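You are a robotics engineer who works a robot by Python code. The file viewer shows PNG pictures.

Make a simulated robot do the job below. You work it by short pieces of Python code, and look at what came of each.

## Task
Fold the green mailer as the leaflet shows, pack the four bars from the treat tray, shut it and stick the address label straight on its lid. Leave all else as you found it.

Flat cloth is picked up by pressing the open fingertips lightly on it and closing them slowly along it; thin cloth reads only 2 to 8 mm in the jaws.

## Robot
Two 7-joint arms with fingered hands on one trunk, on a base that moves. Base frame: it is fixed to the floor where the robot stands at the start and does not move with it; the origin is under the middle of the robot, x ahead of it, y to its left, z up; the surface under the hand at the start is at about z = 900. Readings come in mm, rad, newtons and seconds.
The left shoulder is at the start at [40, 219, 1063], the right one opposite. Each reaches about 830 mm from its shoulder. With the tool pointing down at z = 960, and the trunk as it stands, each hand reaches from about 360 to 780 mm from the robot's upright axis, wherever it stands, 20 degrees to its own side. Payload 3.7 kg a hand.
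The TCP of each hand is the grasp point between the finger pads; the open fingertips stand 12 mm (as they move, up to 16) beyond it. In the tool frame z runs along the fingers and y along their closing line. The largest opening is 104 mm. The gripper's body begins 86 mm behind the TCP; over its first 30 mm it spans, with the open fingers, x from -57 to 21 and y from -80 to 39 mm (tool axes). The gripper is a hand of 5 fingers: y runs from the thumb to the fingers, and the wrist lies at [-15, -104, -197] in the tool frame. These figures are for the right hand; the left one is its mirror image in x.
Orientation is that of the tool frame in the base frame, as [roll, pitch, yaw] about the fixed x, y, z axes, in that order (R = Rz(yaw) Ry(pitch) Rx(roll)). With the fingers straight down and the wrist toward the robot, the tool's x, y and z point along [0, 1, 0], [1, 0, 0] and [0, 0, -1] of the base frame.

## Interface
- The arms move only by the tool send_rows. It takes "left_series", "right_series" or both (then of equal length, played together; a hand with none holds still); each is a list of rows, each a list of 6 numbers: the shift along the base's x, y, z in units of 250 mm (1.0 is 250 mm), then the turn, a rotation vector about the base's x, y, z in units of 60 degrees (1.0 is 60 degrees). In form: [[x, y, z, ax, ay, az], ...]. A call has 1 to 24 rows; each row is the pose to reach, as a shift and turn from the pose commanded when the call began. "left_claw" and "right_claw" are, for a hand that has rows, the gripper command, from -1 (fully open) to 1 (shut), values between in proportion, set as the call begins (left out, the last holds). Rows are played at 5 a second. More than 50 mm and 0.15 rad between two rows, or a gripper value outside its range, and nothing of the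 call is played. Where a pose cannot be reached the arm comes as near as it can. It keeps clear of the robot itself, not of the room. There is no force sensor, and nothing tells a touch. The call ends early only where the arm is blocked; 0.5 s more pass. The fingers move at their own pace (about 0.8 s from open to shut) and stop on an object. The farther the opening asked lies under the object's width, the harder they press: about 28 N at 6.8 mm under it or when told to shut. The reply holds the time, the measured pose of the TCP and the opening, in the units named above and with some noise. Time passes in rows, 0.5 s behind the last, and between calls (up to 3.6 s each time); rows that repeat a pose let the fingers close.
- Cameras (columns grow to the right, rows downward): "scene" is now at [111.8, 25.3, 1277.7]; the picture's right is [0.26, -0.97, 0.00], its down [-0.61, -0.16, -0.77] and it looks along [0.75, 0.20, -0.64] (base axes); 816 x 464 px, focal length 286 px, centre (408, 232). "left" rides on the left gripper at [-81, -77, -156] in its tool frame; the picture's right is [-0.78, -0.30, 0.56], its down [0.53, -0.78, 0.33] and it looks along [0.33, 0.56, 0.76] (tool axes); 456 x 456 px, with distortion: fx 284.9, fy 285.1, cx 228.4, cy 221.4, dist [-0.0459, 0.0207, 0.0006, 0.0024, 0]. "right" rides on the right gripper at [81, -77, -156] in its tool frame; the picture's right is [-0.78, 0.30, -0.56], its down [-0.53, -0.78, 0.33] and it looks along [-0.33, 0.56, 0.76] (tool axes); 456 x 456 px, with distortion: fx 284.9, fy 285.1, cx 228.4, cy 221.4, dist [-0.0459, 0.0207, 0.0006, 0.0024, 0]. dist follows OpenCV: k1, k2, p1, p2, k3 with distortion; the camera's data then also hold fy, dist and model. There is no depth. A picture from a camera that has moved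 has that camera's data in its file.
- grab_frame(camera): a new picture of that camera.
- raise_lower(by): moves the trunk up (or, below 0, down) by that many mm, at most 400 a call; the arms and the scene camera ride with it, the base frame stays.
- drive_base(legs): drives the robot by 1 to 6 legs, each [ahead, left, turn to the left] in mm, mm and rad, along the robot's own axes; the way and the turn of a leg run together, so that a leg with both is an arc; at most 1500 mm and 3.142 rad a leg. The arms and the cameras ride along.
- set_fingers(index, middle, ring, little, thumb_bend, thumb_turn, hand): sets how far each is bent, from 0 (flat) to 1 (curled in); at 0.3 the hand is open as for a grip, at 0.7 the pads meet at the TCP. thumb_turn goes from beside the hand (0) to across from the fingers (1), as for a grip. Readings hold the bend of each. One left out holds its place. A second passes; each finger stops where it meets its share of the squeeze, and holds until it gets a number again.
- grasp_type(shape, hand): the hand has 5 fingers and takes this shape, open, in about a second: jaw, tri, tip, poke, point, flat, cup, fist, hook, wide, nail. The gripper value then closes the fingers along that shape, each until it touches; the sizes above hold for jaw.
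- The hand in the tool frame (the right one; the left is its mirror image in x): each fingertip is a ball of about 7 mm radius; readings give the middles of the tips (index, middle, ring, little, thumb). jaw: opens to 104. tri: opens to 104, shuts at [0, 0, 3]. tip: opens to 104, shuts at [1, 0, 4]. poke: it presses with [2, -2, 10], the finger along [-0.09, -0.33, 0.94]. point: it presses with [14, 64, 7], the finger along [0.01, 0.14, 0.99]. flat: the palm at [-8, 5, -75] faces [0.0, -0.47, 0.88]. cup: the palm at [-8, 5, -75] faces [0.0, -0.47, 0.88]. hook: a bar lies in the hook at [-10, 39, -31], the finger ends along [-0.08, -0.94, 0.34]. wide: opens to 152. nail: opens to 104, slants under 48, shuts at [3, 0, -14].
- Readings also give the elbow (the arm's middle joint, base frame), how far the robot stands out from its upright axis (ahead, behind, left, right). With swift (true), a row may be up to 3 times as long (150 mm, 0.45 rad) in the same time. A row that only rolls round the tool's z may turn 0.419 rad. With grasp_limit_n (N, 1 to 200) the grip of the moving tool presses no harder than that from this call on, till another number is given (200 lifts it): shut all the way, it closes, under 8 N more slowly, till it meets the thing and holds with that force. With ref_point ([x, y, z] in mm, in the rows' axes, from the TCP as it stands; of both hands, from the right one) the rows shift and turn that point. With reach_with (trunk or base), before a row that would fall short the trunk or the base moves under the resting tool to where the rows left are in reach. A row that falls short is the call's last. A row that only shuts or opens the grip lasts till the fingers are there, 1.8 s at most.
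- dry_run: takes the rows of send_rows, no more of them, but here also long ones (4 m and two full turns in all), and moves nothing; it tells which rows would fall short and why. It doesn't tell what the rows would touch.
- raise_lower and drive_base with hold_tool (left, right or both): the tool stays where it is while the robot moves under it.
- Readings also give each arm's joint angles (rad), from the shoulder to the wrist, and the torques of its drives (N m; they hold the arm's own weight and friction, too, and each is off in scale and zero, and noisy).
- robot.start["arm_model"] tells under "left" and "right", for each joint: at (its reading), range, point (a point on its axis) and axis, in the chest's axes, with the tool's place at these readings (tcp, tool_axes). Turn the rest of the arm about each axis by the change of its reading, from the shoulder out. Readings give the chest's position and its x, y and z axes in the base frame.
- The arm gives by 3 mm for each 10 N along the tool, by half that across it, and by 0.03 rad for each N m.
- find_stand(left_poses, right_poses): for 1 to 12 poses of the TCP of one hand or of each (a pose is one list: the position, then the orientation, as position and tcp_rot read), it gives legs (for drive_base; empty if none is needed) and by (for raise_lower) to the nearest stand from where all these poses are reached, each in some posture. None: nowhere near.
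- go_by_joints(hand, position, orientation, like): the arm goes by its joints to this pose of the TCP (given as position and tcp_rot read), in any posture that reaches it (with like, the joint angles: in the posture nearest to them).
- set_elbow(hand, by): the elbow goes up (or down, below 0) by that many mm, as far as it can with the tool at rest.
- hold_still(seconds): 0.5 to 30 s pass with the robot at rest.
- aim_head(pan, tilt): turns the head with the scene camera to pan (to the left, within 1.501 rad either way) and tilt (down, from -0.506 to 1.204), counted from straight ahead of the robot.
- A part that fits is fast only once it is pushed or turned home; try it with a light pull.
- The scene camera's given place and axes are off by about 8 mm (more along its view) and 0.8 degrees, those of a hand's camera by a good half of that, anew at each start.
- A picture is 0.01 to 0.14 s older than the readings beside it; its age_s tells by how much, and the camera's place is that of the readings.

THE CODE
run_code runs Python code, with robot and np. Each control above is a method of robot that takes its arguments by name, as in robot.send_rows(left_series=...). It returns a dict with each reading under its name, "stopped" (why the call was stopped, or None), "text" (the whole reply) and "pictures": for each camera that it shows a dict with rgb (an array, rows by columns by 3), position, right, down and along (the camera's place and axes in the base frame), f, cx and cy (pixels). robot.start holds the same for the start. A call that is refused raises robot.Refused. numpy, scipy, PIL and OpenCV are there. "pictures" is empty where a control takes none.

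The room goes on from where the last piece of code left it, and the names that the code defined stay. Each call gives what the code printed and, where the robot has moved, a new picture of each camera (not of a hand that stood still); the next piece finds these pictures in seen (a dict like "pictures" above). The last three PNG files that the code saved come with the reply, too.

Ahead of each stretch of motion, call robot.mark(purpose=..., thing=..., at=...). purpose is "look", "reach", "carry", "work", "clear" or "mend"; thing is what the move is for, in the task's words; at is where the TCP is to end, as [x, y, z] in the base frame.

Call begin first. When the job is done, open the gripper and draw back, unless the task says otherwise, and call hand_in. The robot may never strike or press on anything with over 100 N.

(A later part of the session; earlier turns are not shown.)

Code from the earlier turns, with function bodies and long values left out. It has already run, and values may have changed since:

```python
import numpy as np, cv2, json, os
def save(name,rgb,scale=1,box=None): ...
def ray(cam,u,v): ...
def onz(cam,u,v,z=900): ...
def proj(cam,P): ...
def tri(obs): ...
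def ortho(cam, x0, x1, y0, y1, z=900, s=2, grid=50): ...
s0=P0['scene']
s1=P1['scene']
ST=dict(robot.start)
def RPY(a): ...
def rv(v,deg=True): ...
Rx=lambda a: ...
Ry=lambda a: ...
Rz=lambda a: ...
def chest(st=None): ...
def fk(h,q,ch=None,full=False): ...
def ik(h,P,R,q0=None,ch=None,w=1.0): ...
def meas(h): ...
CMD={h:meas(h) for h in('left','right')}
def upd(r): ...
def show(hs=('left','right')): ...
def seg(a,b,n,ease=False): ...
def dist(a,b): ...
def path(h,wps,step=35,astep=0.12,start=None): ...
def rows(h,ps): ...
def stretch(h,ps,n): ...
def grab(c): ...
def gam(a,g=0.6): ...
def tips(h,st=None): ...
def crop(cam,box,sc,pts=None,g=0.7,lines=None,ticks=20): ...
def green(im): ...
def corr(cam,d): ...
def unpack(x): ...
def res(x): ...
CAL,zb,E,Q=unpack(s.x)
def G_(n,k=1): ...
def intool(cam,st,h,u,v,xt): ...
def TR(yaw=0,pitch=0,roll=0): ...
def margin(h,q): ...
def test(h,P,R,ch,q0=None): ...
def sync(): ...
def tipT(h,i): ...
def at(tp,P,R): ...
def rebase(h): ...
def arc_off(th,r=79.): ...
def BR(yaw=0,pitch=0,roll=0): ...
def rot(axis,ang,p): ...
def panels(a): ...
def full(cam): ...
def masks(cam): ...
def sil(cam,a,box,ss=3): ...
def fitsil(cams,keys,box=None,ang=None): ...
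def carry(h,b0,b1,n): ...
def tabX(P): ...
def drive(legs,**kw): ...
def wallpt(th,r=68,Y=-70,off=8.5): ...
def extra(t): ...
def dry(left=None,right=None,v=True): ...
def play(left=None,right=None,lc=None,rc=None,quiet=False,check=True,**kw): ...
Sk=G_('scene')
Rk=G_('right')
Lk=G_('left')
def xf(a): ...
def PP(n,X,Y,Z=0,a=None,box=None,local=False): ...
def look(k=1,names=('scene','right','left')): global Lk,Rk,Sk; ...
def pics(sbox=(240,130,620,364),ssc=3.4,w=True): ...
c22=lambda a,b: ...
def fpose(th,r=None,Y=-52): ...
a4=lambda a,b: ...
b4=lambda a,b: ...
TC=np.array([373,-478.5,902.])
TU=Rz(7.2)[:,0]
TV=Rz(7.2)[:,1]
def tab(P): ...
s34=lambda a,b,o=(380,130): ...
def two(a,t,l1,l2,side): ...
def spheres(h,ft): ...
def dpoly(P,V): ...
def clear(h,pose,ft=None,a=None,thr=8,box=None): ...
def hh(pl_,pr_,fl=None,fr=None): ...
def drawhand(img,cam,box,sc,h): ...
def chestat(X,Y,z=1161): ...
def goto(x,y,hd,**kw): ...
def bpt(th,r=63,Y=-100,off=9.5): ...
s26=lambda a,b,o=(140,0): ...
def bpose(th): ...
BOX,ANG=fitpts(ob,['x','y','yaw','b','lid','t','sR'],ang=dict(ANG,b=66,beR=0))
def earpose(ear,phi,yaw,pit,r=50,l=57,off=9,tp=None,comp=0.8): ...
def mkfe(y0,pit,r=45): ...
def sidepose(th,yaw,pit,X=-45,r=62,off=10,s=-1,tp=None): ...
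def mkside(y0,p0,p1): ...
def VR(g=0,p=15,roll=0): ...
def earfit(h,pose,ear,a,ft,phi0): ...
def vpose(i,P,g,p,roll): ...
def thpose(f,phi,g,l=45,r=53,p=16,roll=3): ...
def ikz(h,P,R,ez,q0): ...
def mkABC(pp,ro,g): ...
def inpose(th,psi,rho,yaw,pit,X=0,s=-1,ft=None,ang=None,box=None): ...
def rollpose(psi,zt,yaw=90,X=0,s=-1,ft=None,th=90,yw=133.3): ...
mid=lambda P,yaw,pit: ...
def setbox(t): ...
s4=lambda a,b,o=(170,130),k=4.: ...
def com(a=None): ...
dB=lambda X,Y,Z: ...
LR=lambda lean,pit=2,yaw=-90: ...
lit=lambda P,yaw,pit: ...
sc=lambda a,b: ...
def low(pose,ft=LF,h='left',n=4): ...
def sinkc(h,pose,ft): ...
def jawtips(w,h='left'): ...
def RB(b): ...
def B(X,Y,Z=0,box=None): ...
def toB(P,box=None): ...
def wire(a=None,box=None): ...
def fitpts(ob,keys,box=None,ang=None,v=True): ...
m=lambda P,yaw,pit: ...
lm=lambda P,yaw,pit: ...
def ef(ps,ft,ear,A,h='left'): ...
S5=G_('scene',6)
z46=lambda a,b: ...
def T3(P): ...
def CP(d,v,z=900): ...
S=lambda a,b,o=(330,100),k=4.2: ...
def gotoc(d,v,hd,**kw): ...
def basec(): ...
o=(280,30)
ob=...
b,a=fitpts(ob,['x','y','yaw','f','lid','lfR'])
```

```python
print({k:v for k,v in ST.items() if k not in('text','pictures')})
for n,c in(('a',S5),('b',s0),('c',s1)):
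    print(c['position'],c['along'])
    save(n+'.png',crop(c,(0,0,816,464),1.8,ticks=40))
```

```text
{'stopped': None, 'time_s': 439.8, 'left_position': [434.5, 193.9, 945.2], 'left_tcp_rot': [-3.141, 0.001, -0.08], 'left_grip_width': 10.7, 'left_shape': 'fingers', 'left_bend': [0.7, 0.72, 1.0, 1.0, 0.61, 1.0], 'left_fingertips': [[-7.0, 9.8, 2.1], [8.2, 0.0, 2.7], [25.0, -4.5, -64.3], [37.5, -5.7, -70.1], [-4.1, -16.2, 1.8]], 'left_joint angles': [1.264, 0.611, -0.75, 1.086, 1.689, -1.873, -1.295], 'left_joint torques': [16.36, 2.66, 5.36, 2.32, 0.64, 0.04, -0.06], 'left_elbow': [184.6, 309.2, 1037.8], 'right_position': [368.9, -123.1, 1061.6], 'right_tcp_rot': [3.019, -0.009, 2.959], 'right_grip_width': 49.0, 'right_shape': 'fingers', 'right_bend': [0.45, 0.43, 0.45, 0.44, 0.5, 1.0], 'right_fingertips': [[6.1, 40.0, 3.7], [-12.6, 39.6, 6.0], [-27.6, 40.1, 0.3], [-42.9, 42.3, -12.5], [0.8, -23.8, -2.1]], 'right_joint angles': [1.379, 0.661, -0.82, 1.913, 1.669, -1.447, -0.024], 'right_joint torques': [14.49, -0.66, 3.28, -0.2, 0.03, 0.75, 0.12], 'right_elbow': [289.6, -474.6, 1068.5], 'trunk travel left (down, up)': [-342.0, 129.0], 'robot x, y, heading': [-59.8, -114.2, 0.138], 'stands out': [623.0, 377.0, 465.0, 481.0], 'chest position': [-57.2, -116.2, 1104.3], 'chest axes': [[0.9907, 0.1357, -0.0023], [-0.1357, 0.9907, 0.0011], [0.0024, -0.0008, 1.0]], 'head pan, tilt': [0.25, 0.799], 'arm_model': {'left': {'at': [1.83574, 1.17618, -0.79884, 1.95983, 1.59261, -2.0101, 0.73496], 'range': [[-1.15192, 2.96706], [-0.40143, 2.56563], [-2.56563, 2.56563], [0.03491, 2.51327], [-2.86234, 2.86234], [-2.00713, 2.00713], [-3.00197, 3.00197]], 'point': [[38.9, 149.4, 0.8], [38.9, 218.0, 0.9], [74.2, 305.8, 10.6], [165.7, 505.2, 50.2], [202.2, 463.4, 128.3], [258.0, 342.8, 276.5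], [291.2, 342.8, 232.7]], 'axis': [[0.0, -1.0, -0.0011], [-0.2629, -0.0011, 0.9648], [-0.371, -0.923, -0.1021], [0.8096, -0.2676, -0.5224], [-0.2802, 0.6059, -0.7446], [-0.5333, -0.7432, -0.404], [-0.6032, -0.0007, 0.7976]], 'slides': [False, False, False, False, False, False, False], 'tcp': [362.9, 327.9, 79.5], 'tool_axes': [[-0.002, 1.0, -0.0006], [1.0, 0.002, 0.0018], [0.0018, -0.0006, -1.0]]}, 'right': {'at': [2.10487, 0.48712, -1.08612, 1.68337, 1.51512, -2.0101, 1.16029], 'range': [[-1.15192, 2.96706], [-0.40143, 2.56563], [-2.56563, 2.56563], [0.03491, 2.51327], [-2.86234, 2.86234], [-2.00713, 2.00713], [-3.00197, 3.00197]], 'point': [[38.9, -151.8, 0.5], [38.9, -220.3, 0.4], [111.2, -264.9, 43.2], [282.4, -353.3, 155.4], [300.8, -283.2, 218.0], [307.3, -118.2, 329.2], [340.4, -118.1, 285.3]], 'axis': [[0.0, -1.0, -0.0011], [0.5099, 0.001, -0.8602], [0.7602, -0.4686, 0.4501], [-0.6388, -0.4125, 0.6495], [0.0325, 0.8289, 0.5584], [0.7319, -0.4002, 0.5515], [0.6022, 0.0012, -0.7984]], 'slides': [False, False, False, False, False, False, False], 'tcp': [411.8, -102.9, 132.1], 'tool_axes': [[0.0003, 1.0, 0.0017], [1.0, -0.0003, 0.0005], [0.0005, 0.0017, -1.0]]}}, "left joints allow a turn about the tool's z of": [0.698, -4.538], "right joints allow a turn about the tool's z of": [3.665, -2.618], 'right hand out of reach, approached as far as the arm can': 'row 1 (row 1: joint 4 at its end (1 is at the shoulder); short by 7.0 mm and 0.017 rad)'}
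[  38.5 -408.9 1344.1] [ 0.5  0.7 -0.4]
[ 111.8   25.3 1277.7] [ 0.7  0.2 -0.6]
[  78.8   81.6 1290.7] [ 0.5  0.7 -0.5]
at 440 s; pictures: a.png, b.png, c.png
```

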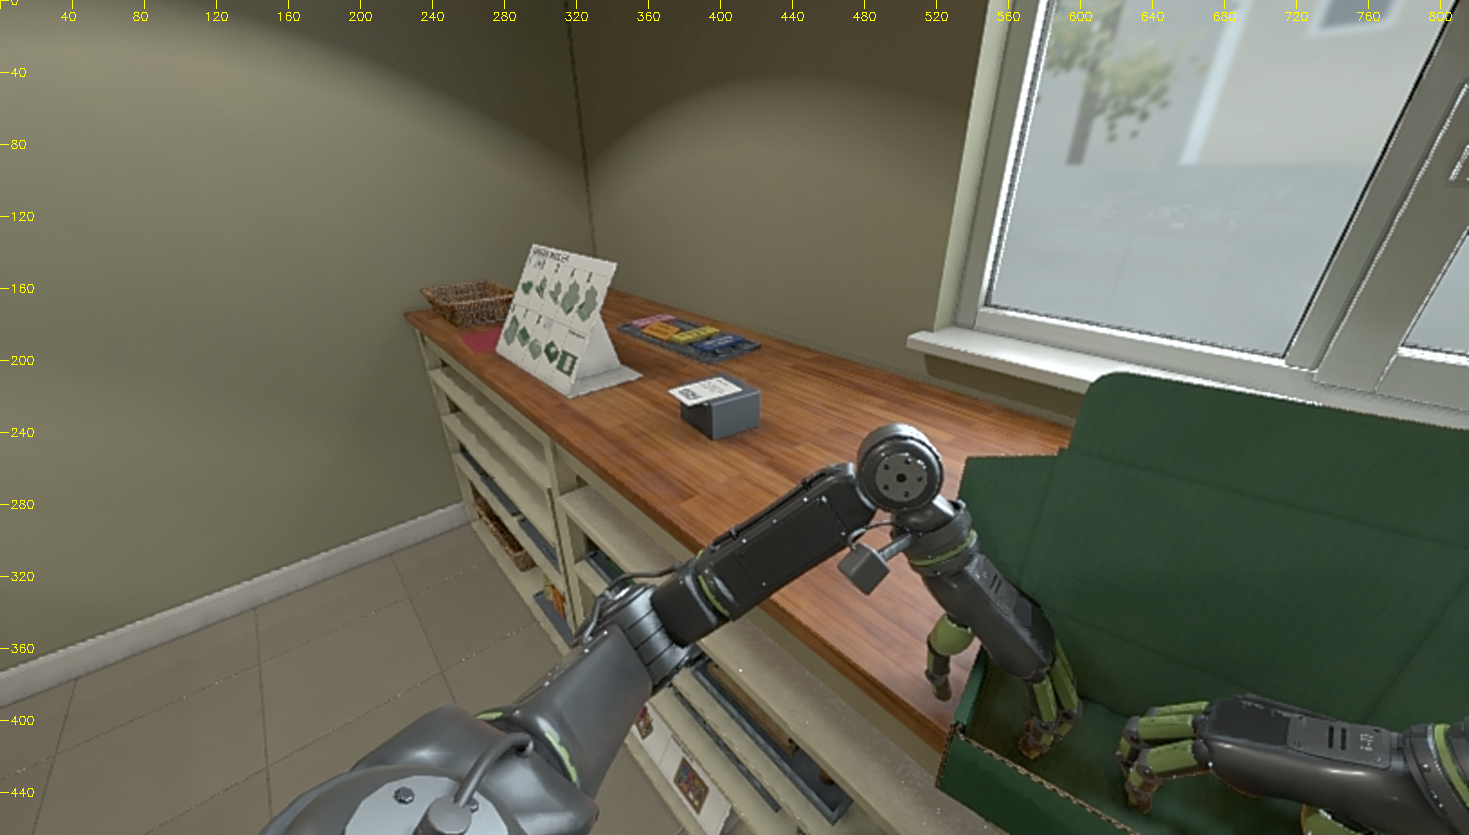

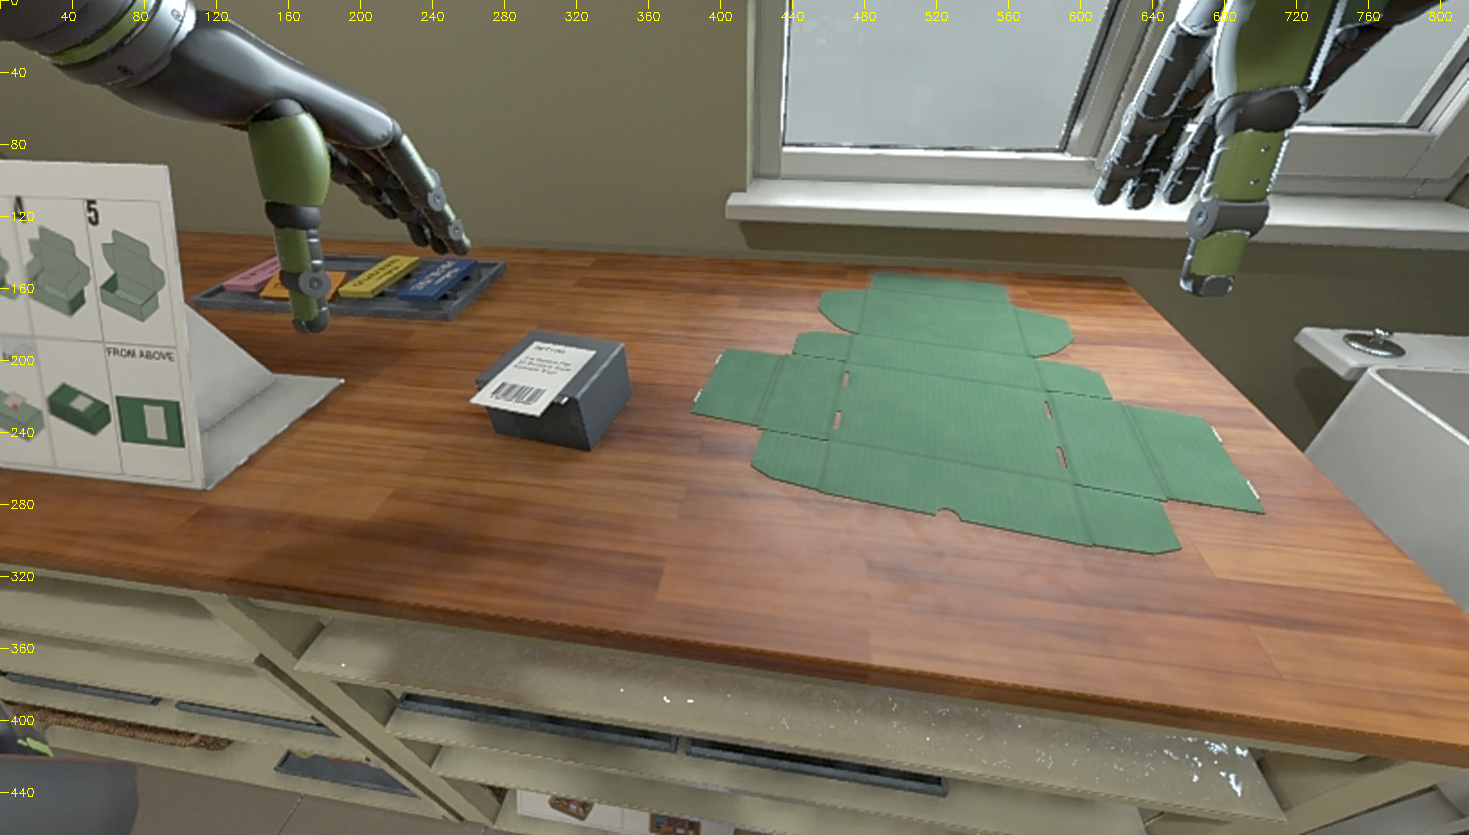

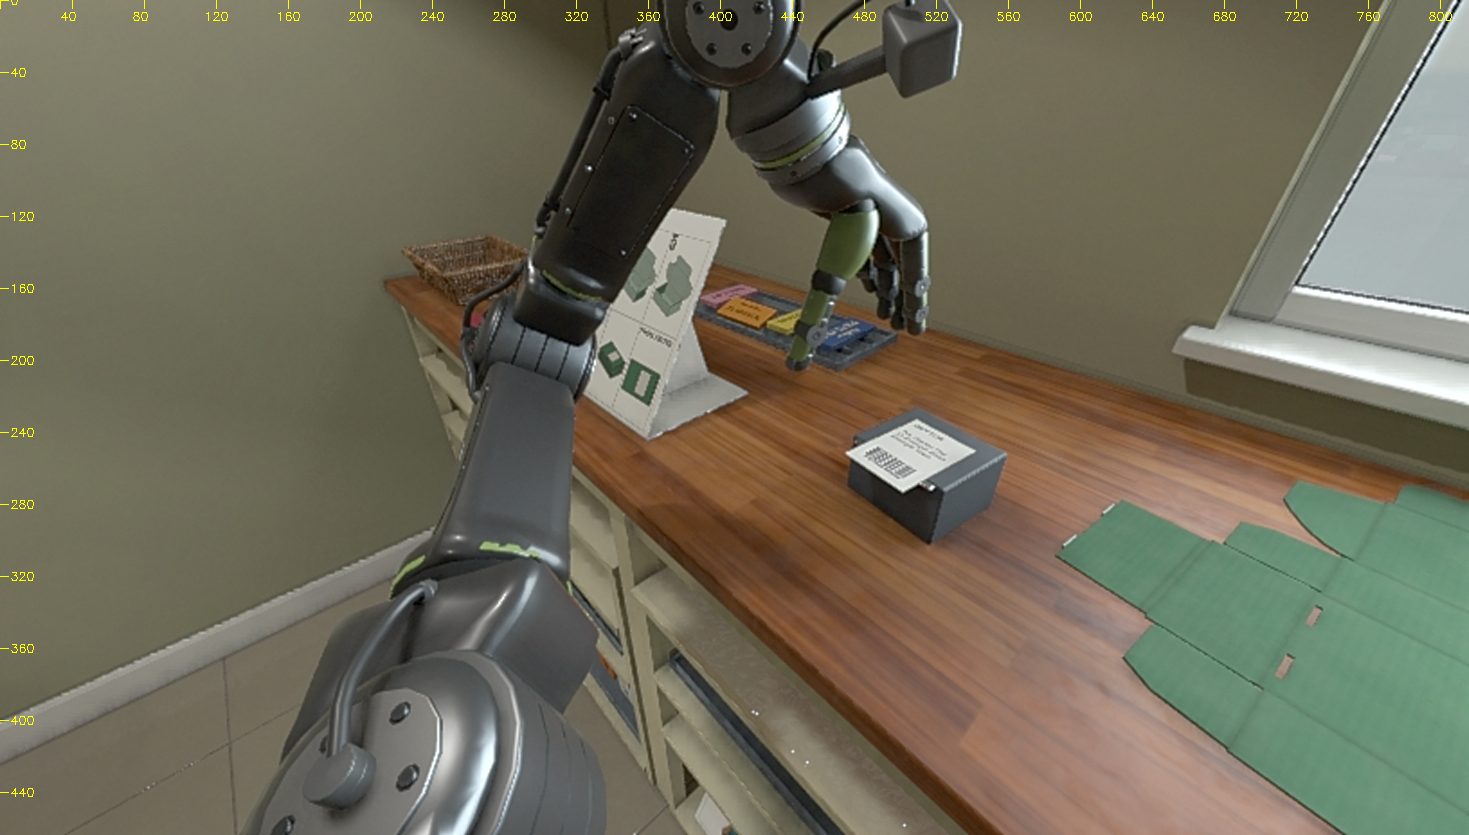

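```python
ANG['lfR']=3;ANG['lid']=-7
print(robot.start['stands out'])
def RP(a,l,z):
    x,y,h=ST['robot x, y, heading'];return np.array([x,y,0])+Rz(np.degrees(h))@np.array([a,l,z])
P0,R0=CMD['left']
pl=path('left',[(P0+dB(-8,0,60),None,25),(P0+dB(-45,20,105),None),(RP(330,330,1060),None,45)])
print(len(pl),dry(pl,None))
```

```text
[490.0, 399.0, 583.0, 425.0]
every row is in reach
9 True
at 440 s; pictures: scene
```

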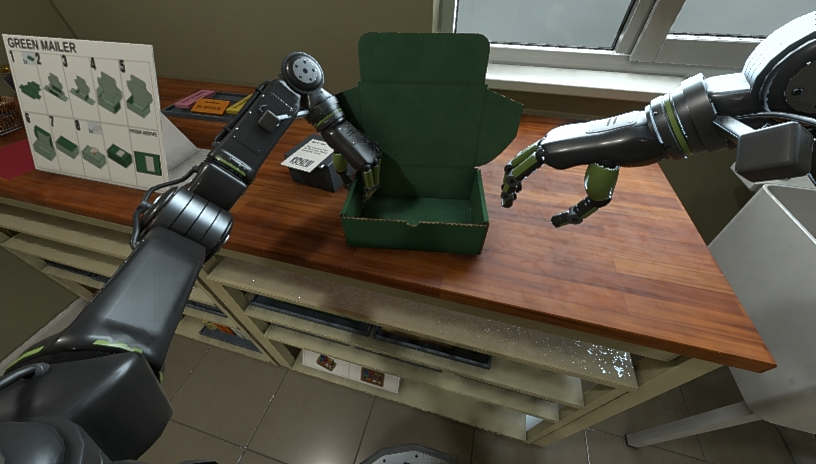

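```python
robot.mark(purpose='clear',thing='green mailer',at=[float(x) for x in RP(330,330,1060)])
P0,R0=CMD['left']
pl=[(P0+[0,0,-1.2],R0)]*2+[(P0+[0,0,0],R0)]*2+path('left',[(P0+dB(-8,0,60),None,25),(P0+dB(-45,20,105),None),(RP(330,330,1060),None,45)])
play(left=pl,lc=0.15)
look(2);pics((280,30,620,330))
```

```text
left p [ 226.9  255.6 1059.2] err [ 5.2 -2.5 -0.8] rerr [ 0.1 -0.1  0.1] w 45.0 q [1.39, 1.29, -0.82, 1.76, 2.29, -1.88, -1.02] elb [8.2, 419.8, 1095.0]
t 443.0 stopped None chest [-57.9, -114.4, 1101.4]
at 443 s; pictures: scene, left, a.png, b.png, c.png
```

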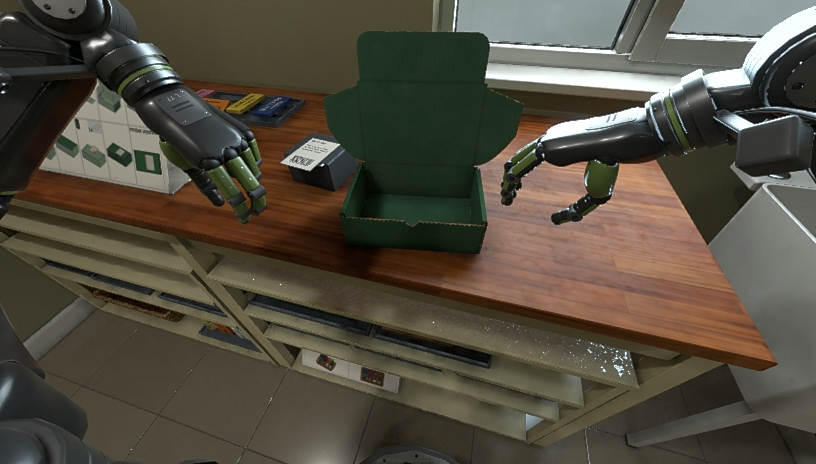

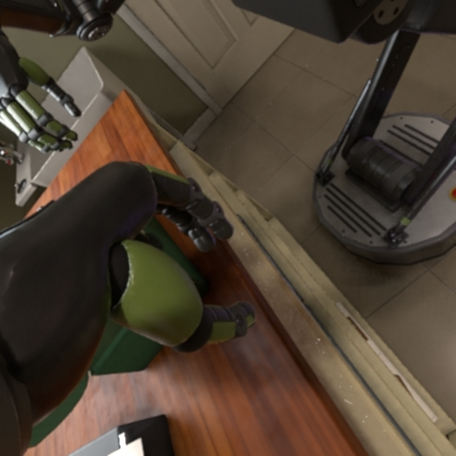

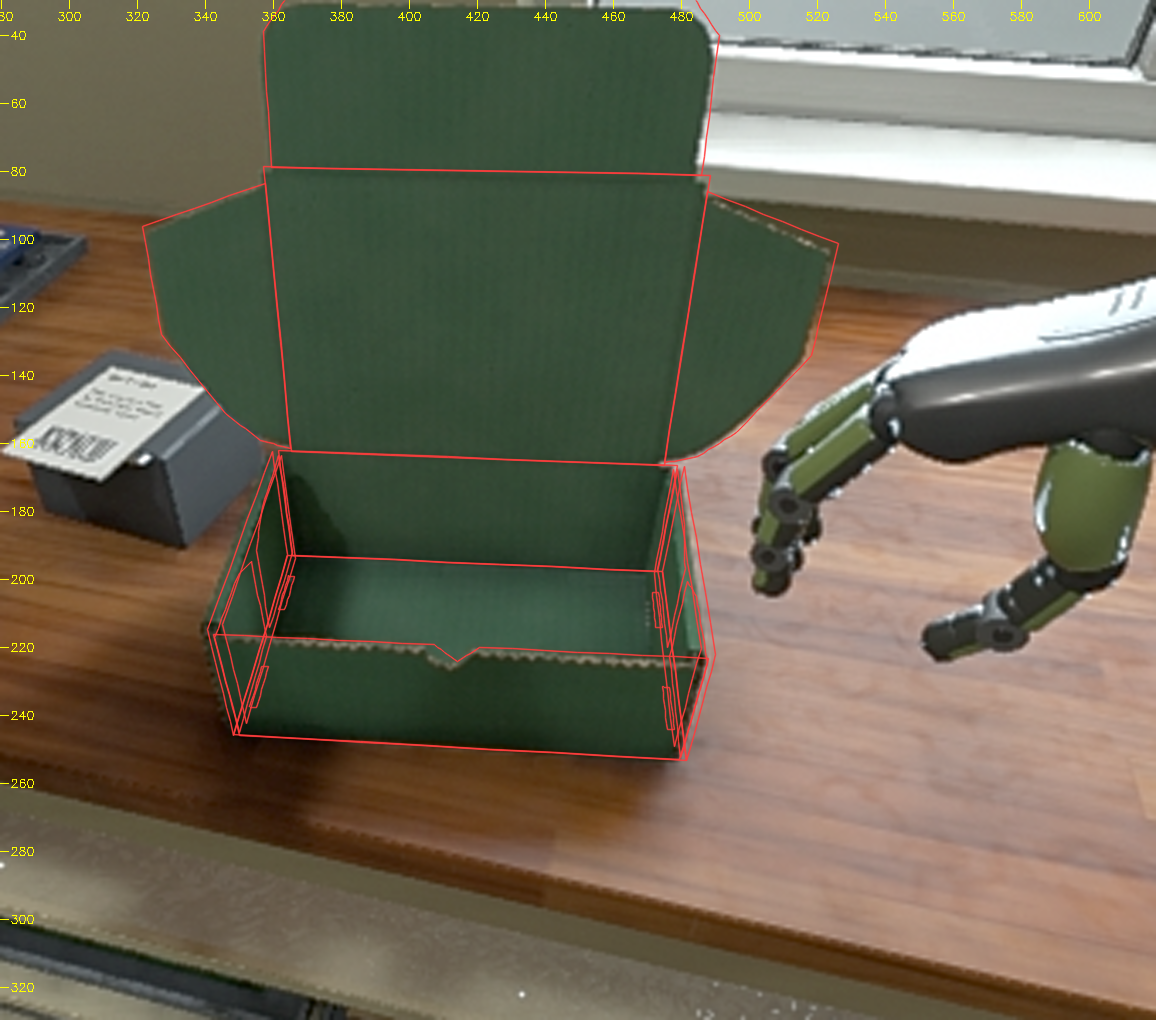

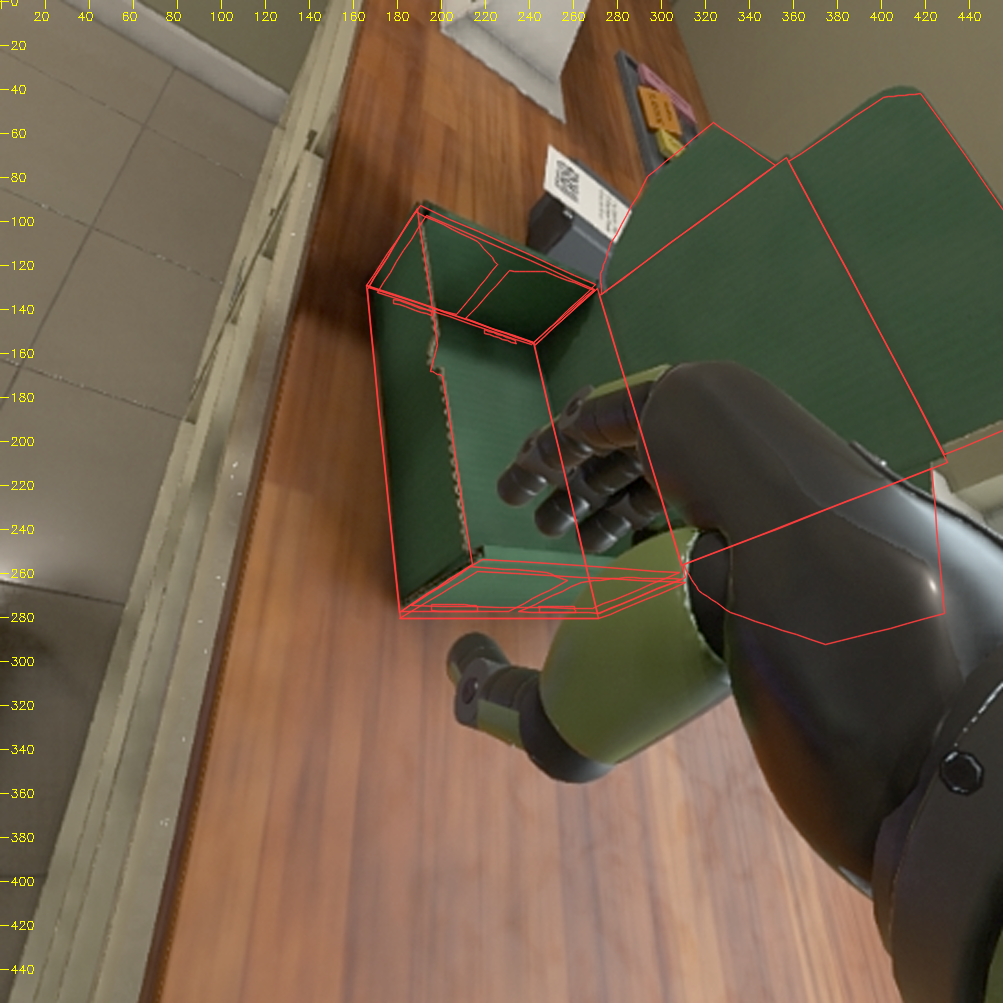

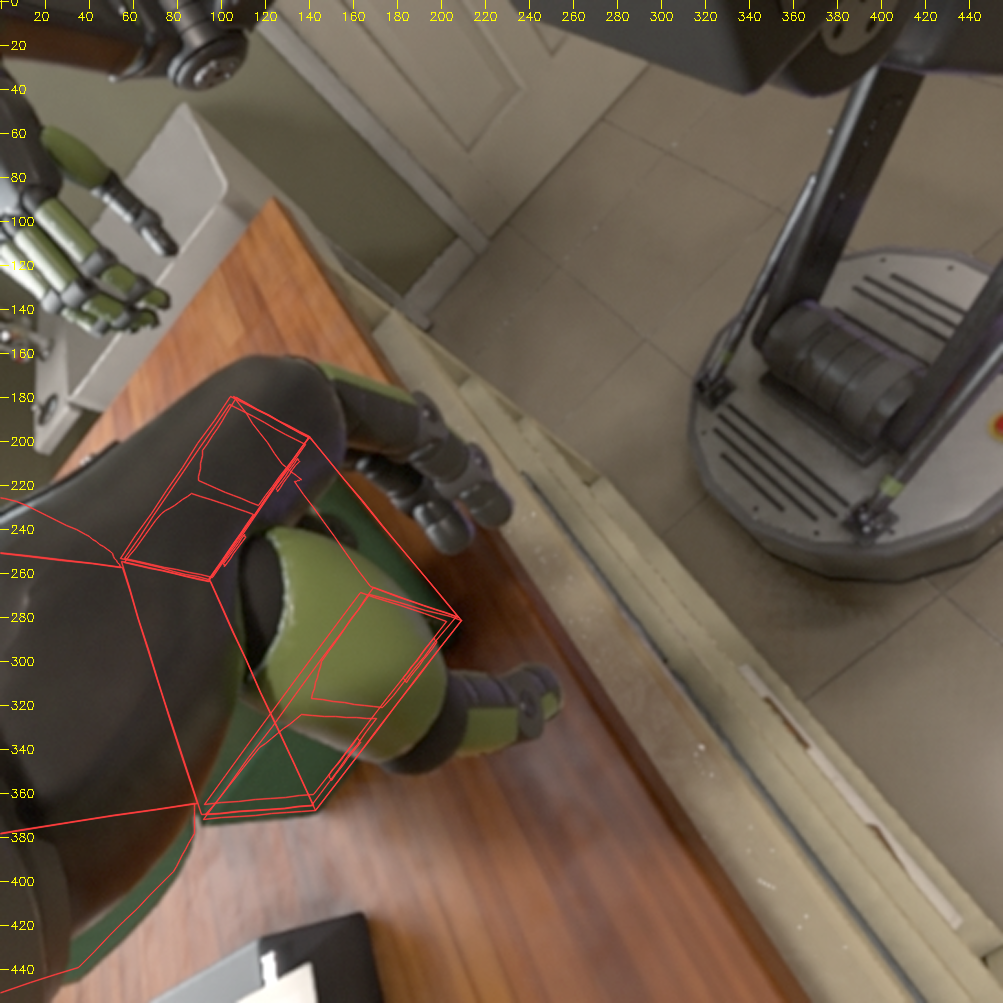

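```python
x,y,h=ST['robot x, y, heading']
def toR(P): return Rz(-np.degrees(h))@(np.array(P)-[x,y,0])
pts=[(688,420),(700,360),(720,490),(760,530),(830,552),(900,545),(970,520),(850,262),(920,248),(990,262)]
for z in(120,160,200,240):
    Q=np.array([toR(onz(Lk,*c22(*p),z)) for p in pts]);print(z,np.hypot(Q[:,0],Q[:,1]).round(),np.degrees(np.arctan2(Q[:,1],Q[:,0])).round())
    print([toR(onz(Sk,*p,z)).round() for p in((365,462),(385,449),(410,445),(440,450),(458,462))])
# cabinet foot
print([tab(onz(Sk,*p,0)).round() for p in((290,369),(530,441),(400,403))])
def orthoc(cam,d0,d1,v0,v1,z=900,s=2,grid=50,g=.7):
    ds=np.arange(d1,d0,-1/s);vs=np.arange(v1,v0,-1/s);D,V=np.meshgrid(ds,vs,indexing='ij')
    P=TC[None]+D.ravel()[:,None]*TU+V.ravel()[:,None]*TV;P[:,2]=z
    uv=proj(cam,P).astype(np.float32)
    im=np.ascontiguousarray(cv2.remap(gam(np.asarray(cam['rgb']),g),uv[:,0].reshape(D.shape),uv[:,1].reshape(D.shape),cv2.INTER_CUBIC))
    for d in np.arange(np.ceil(d0/grid)*grid,d1,grid):
        r=int((d1-d)*s);cv2.putText(im,str(int(d)),(2,r+4),0,0.4,(255,255,0),1)
        for v in np.arange(np.ceil(v0/grid)*grid,v1,grid): cv2.circle(im,(int((v1-v)*s),r),1,(255,255,0),-1)
    for v in np.arange(np.ceil(v0/grid)*grid,v1,grid): cv2.putText(im,str(int(v)),(int((v1-v)*s)-14,14),0,0.4,(255,255,0),1)
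    return im
save('a.png',np.vstack([orthoc(c,380,680,1000,1600,922,1.6) for c in (Sk,s1)]))
save('b.png',np.vstack([orthoc(c,380,680,1000,1600,922,1.6) for c in (s0,S5)]))
```

```text
120 [302. 333. 251. 238. 221. 209. 216. 335. 346. 335.] [ -53.  -76.  -20.    4.   33.   59.   86. -132. -150. -169.]
[array([179., 195., 120.]), array([228., 143., 120.]), array([260.,  65., 120.]), array([273., -34., 120.]), array([257., -96., 120.])]
160 [285. 308. 247. 241. 230. 220. 224. 304. 317. 310.] [ -49.  -74.  -16.    8.   35.   59.   84. -133. -152. -171.]
[array([177., 190., 160.]), array([225., 139., 160.]), array([255.,  64., 160.]), array([268., -32., 160.]), array([253., -92., 160.])]
200 [269. 284. 244. 244. 239. 231. 233. 274. 289. 286.] [ -45.  -71.  -12.   11.   37.   59.   81. -133. -154. -174.]
[array([175., 184., 200.]), array([221., 135., 200.]), array([251.,  62., 200.]), array([262., -30., 200.]), array([248., -88., 200.])]
240 [255. 261. 242. 249. 248. 242. 242. 243. 260. 263.] [ -41.  -67.   -7.   15.   38.   59.   79. -134. -156. -178.]
[array([173., 178., 240.]), array([217., 131., 240.]), array([246.,  61., 240.]), array([257., -29., 240.]), array([243., -84., 240.])]
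[array([   7., 1064.]), array([22., 63.]), array([ 11., 564.])]
at 443 s; pictures: a.png, b.png
```

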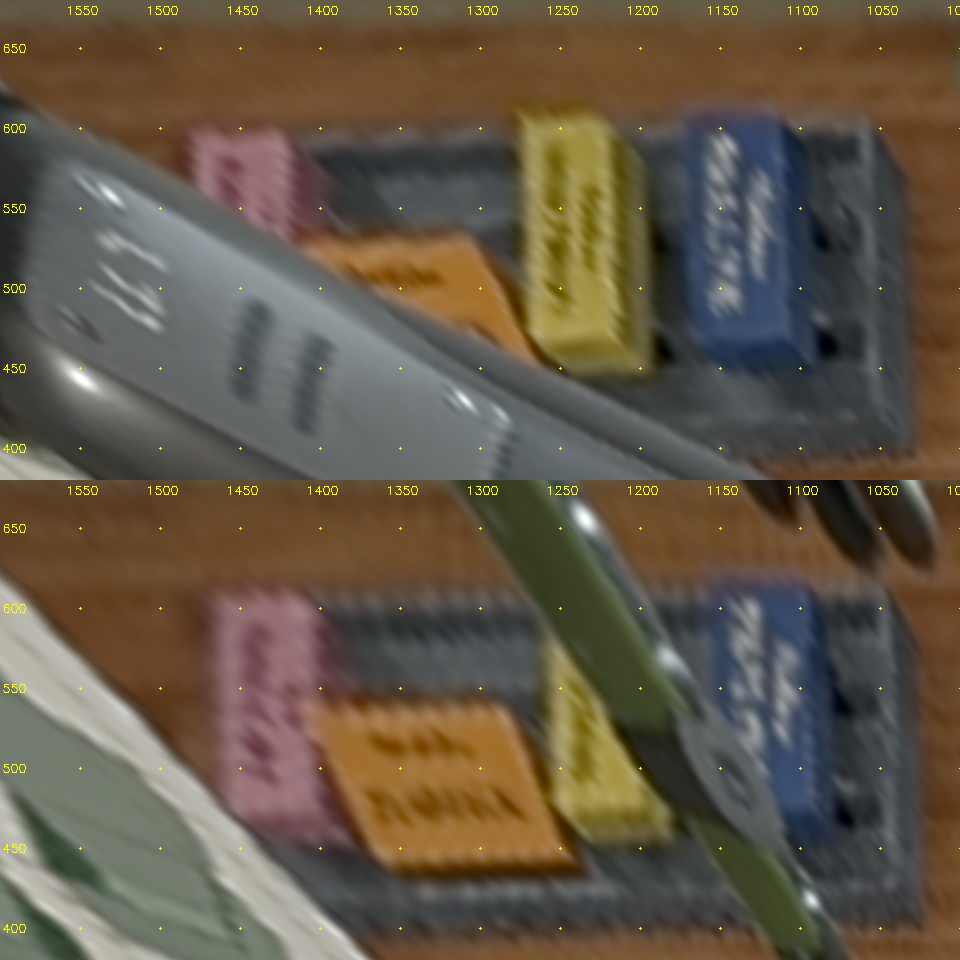

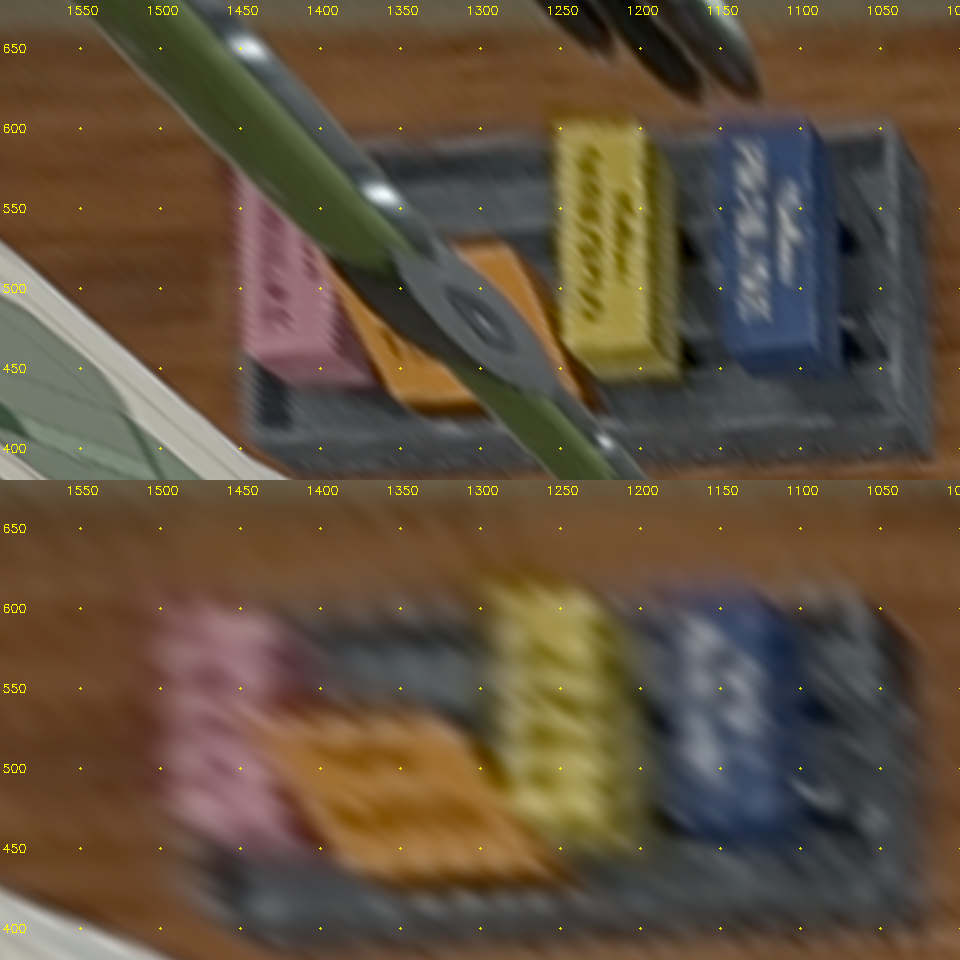

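```python
Sa=Sk
def cbox(cam,P,w,h):
    u,v=proj(cam,P)[0];return (int(u-w),int(v-h),int(u+w),int(v+h))
Pt=CP(500,1240,925)
for n,c in(('a',Sa),('b',s1),('c',s0)):
    bx=cbox(c,Pt,95 if c is s0 else 75,30);print(bx);save(n+'.png',crop(c,bx,8,ticks=10))
```

```text
(163, 74, 313, 134)
(357, 146, 507, 206)
(103, 124, 293, 184)
at 443 s; pictures: a.png, b.png, c.png
```

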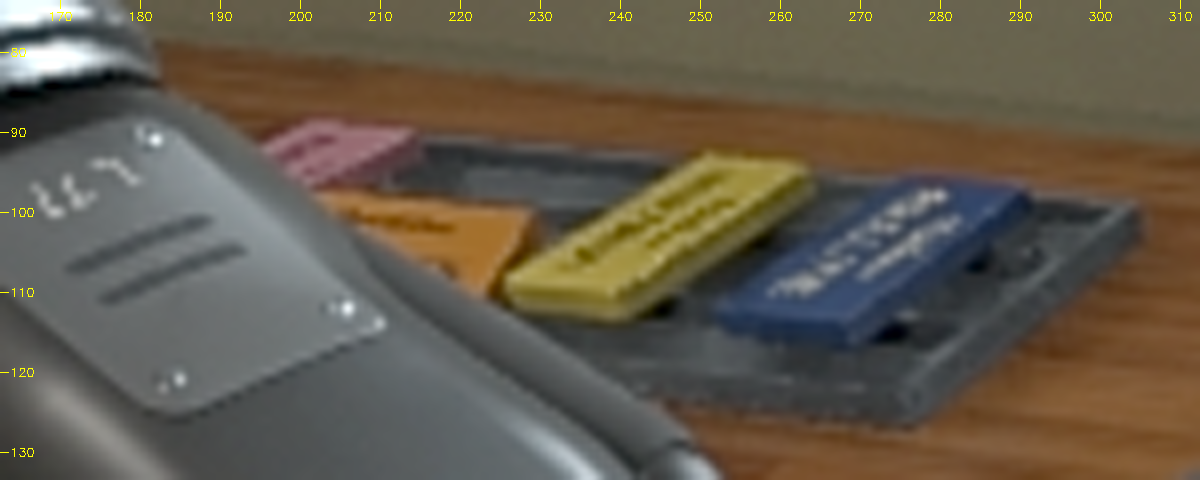

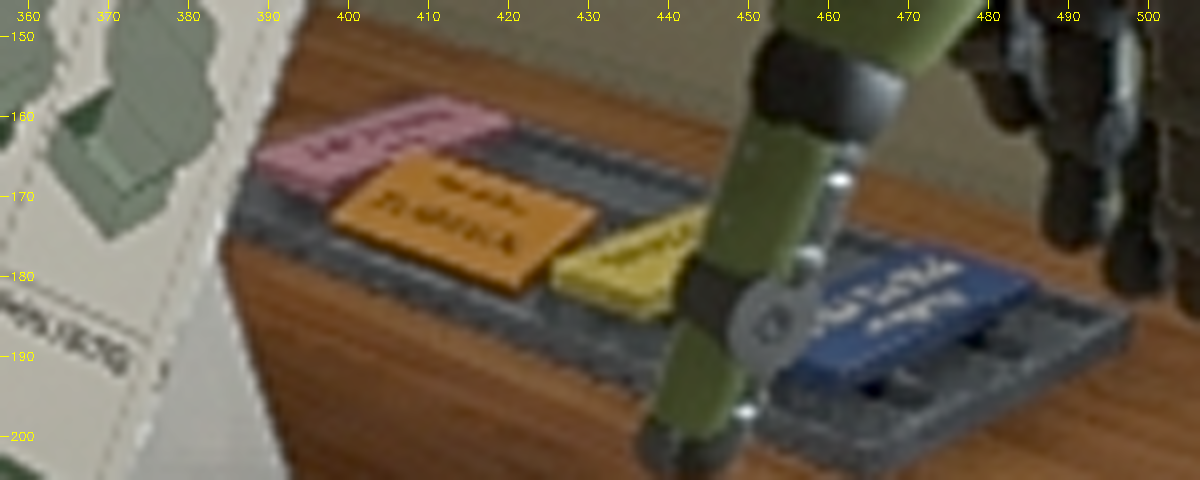

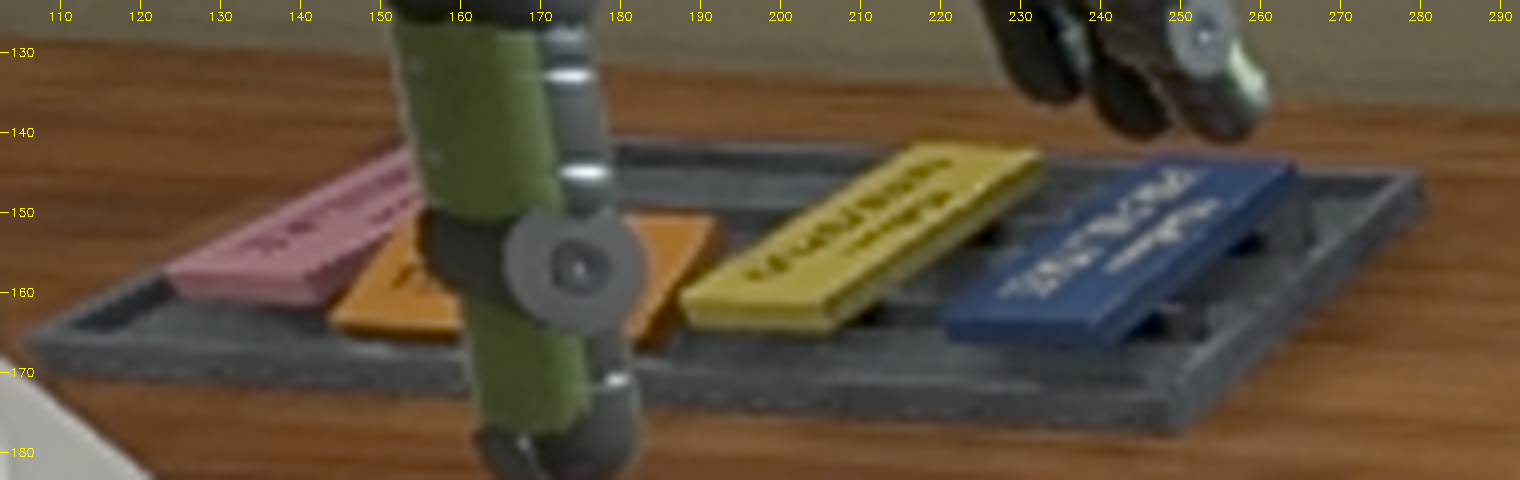

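```python
def px(o,a,b,sc=8): return (o[0]+(a+.5)/sc-.5,o[1]+(b+.5)/sc-.5)
oa,ob_,oc=(163,74),(357,146),(103,124)
def T(name,*obs):
    X,e=tri([(c,*px(o,a,b)) for c,o,a,b in obs]);print(name,tab(X).round(),X[2].round(),e);return X
T('blue FL',(Sa,oa,715,308),(s0,oc,940,315))
T('blue FR',(Sa,oa,845,322),(s0,oc,1095,319),(s1,ob_,828,362))
T('blue BR',(Sa,oa,1030,190),(s0,oc,1295,162),(s1,ob_,1035,277))
T('blue BL',(Sa,oa,915,175),(s0,oc,1160,155),(s1,ob_,920,245))
T('yel FL',(Sa,oa,503,283),(s0,oc,682,295),(s1,ob_,552,265))
T('yel FR',(Sa,oa,612,297),(s0,oc,815,302),(s1,ob_,640,295))
T('yel BR',(Sa,oa,813,165),(s0,oc,1040,150))
T('yel BL',(Sa,oa,708,152),(s0,oc,920,143))
T('or BR',(Sa,oa,535,210),(s0,oc,715,215),(s1,ob_,598,207))
T('or FL',(s0,oc,330,320),(s1,ob_,330,215))
T('pink FL',(s0,oc,165,270),(s1,ob_,255,155))
T('pink FR',(s0,oc,300,280),(s1,ob_,315,178))
T('pink BR',(Sa,oa,415,130),(s1,ob_,512,118))
T('pink BL',(Sa,oa,330,118),(s1,ob_,440,95))
T('tray FRb',(Sa,oa,912,425),(s0,oc,1180,432),(s1,ob_,865,478))
T('tray BRt',(Sa,oa,1138,203),(s0,oc,1420,172),(s1,ob_,1130,315))
bx=cbox(Rk,CP(470,1300,925),40,40);print(bx);save('a.png',crop(Rk,bx,10,ticks=10))
```

```text
blue FL [220. 921.] 1052.0 [0.8, 0.8]
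blue FR [ 417. 1056.] 950.0 [3.7, 5.7, 3.7]
blue BR [ 508. 1030.] 967.0 [3.1, 4.7, 3.6]
blue BL [ 523. 1093.] 959.0 [3.2, 5.3, 2.6]
yel FL [ 376. 1158.] 971.0 [4.4, 5.7, 2.9]
yel FR [ 379. 1116.] 970.0 [4.2, 5.3, 3.4]
yel BR [327. 969.] 1045.0 [0.1, 0.1]
yel BL [268. 950.] 1071.0 [0.1, 0.1]
or BR [ 411. 1168.] 982.0 [3.8, 5.5, 3.6]
or FL [ 433. 1354.] 924.0 [3.2, 3.2]
pink FL [ 430. 1404.] 941.0 [3.2, 3.2]
pink FR [ 495. 1437.] 906.0 [3.6, 3.6]
pink BR [ 456. 1261.] 987.0 [2.1, 2.1]
pink BL [ 493. 1344.] 971.0 [1.6, 1.6]
tray FRb [ 369. 1001.] 940.0 [2.9, 4.9, 3.2]
tray BRt [ 533. 1002.] 954.0 [2.9, 5.2, 2.8]
(259, 15, 339, 95)
at 443 s; pictures: a.png
```

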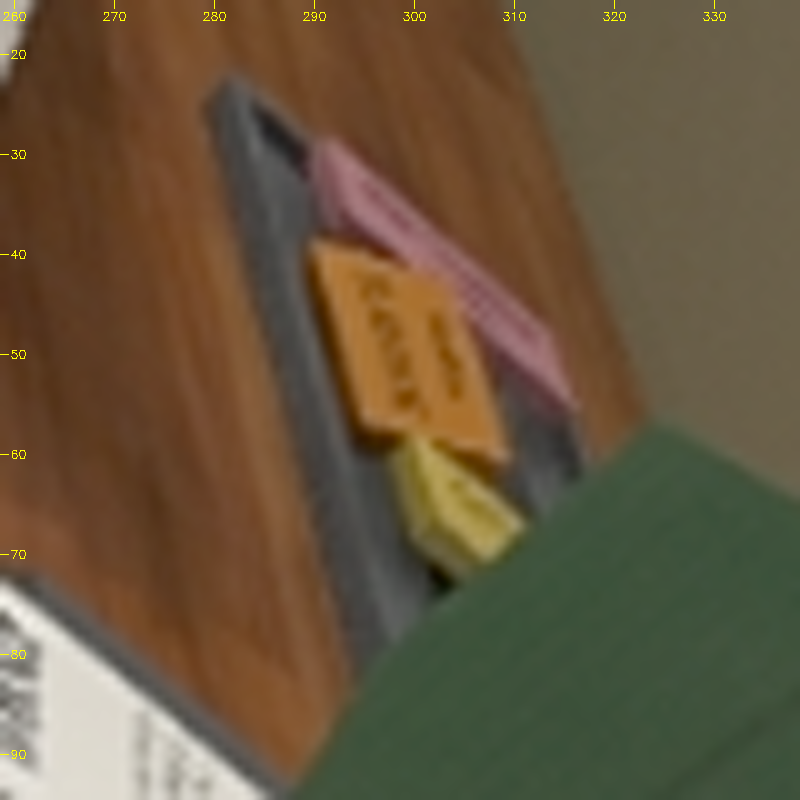

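```python
LEAF=[CP(81,1112,900),CP(81,1520,900),CP(160,1520,1165),CP(160,1112,1165),CP(81,1112,900),CP(274,1112,900)]
save('a.png',crop(s1,(280,80,560,300),4,lines=[LEAF]));save('b.png',crop(S5,(220,110,460,260),5,lines=[LEAF]))
S_=seen['scene'];print(S_['position'])
save('c.png',crop(Sa,(0,0,320,230),4,lines=[LEAF]))
q=np.array(ST['right_joint angles']);q[3]=0.04
P,R,pts=fk('right',q,None,True)
print([np.round(p) for p in pts],P);print(np.linalg.norm(pts[5]-pts[1]),np.linalg.norm(pts[3]-pts[1]),np.linalg.norm(pts[5]-pts[3]),R.T@(pts[5]-P),R.T@(pts[6]-P))
print(CAL)
```

```text
[  43.7  -78.4 1306.8]
[array([   1., -260., 1102.]), array([  11., -327., 1102.]), array([  92., -375., 1088.]), array([ 291., -473., 1067.]), array([ 363., -531., 1043.]), array([ 537., -625., 1019.]), array([ 556., -593.,  978.])] [ 588.8 -470.2  865.9]
610.5771661940832 317.79965622664815 293.4116483270958 [ -15.  -104.4 -197.1] [ -15.   -71.3 -153.2]
{'scene': array([ 1.2, -5.5,  5.9, -0.1, -1. , -0.2]), 'left': array([ 3.3,  2.2,  3.6, -0.2,  0.3,  0. ]), 'right': array([ 0.7,  3.3, -5.8,  0.3,  0.1, -0.5])}
at 443 s; pictures: a.png, b.png, c.png
```

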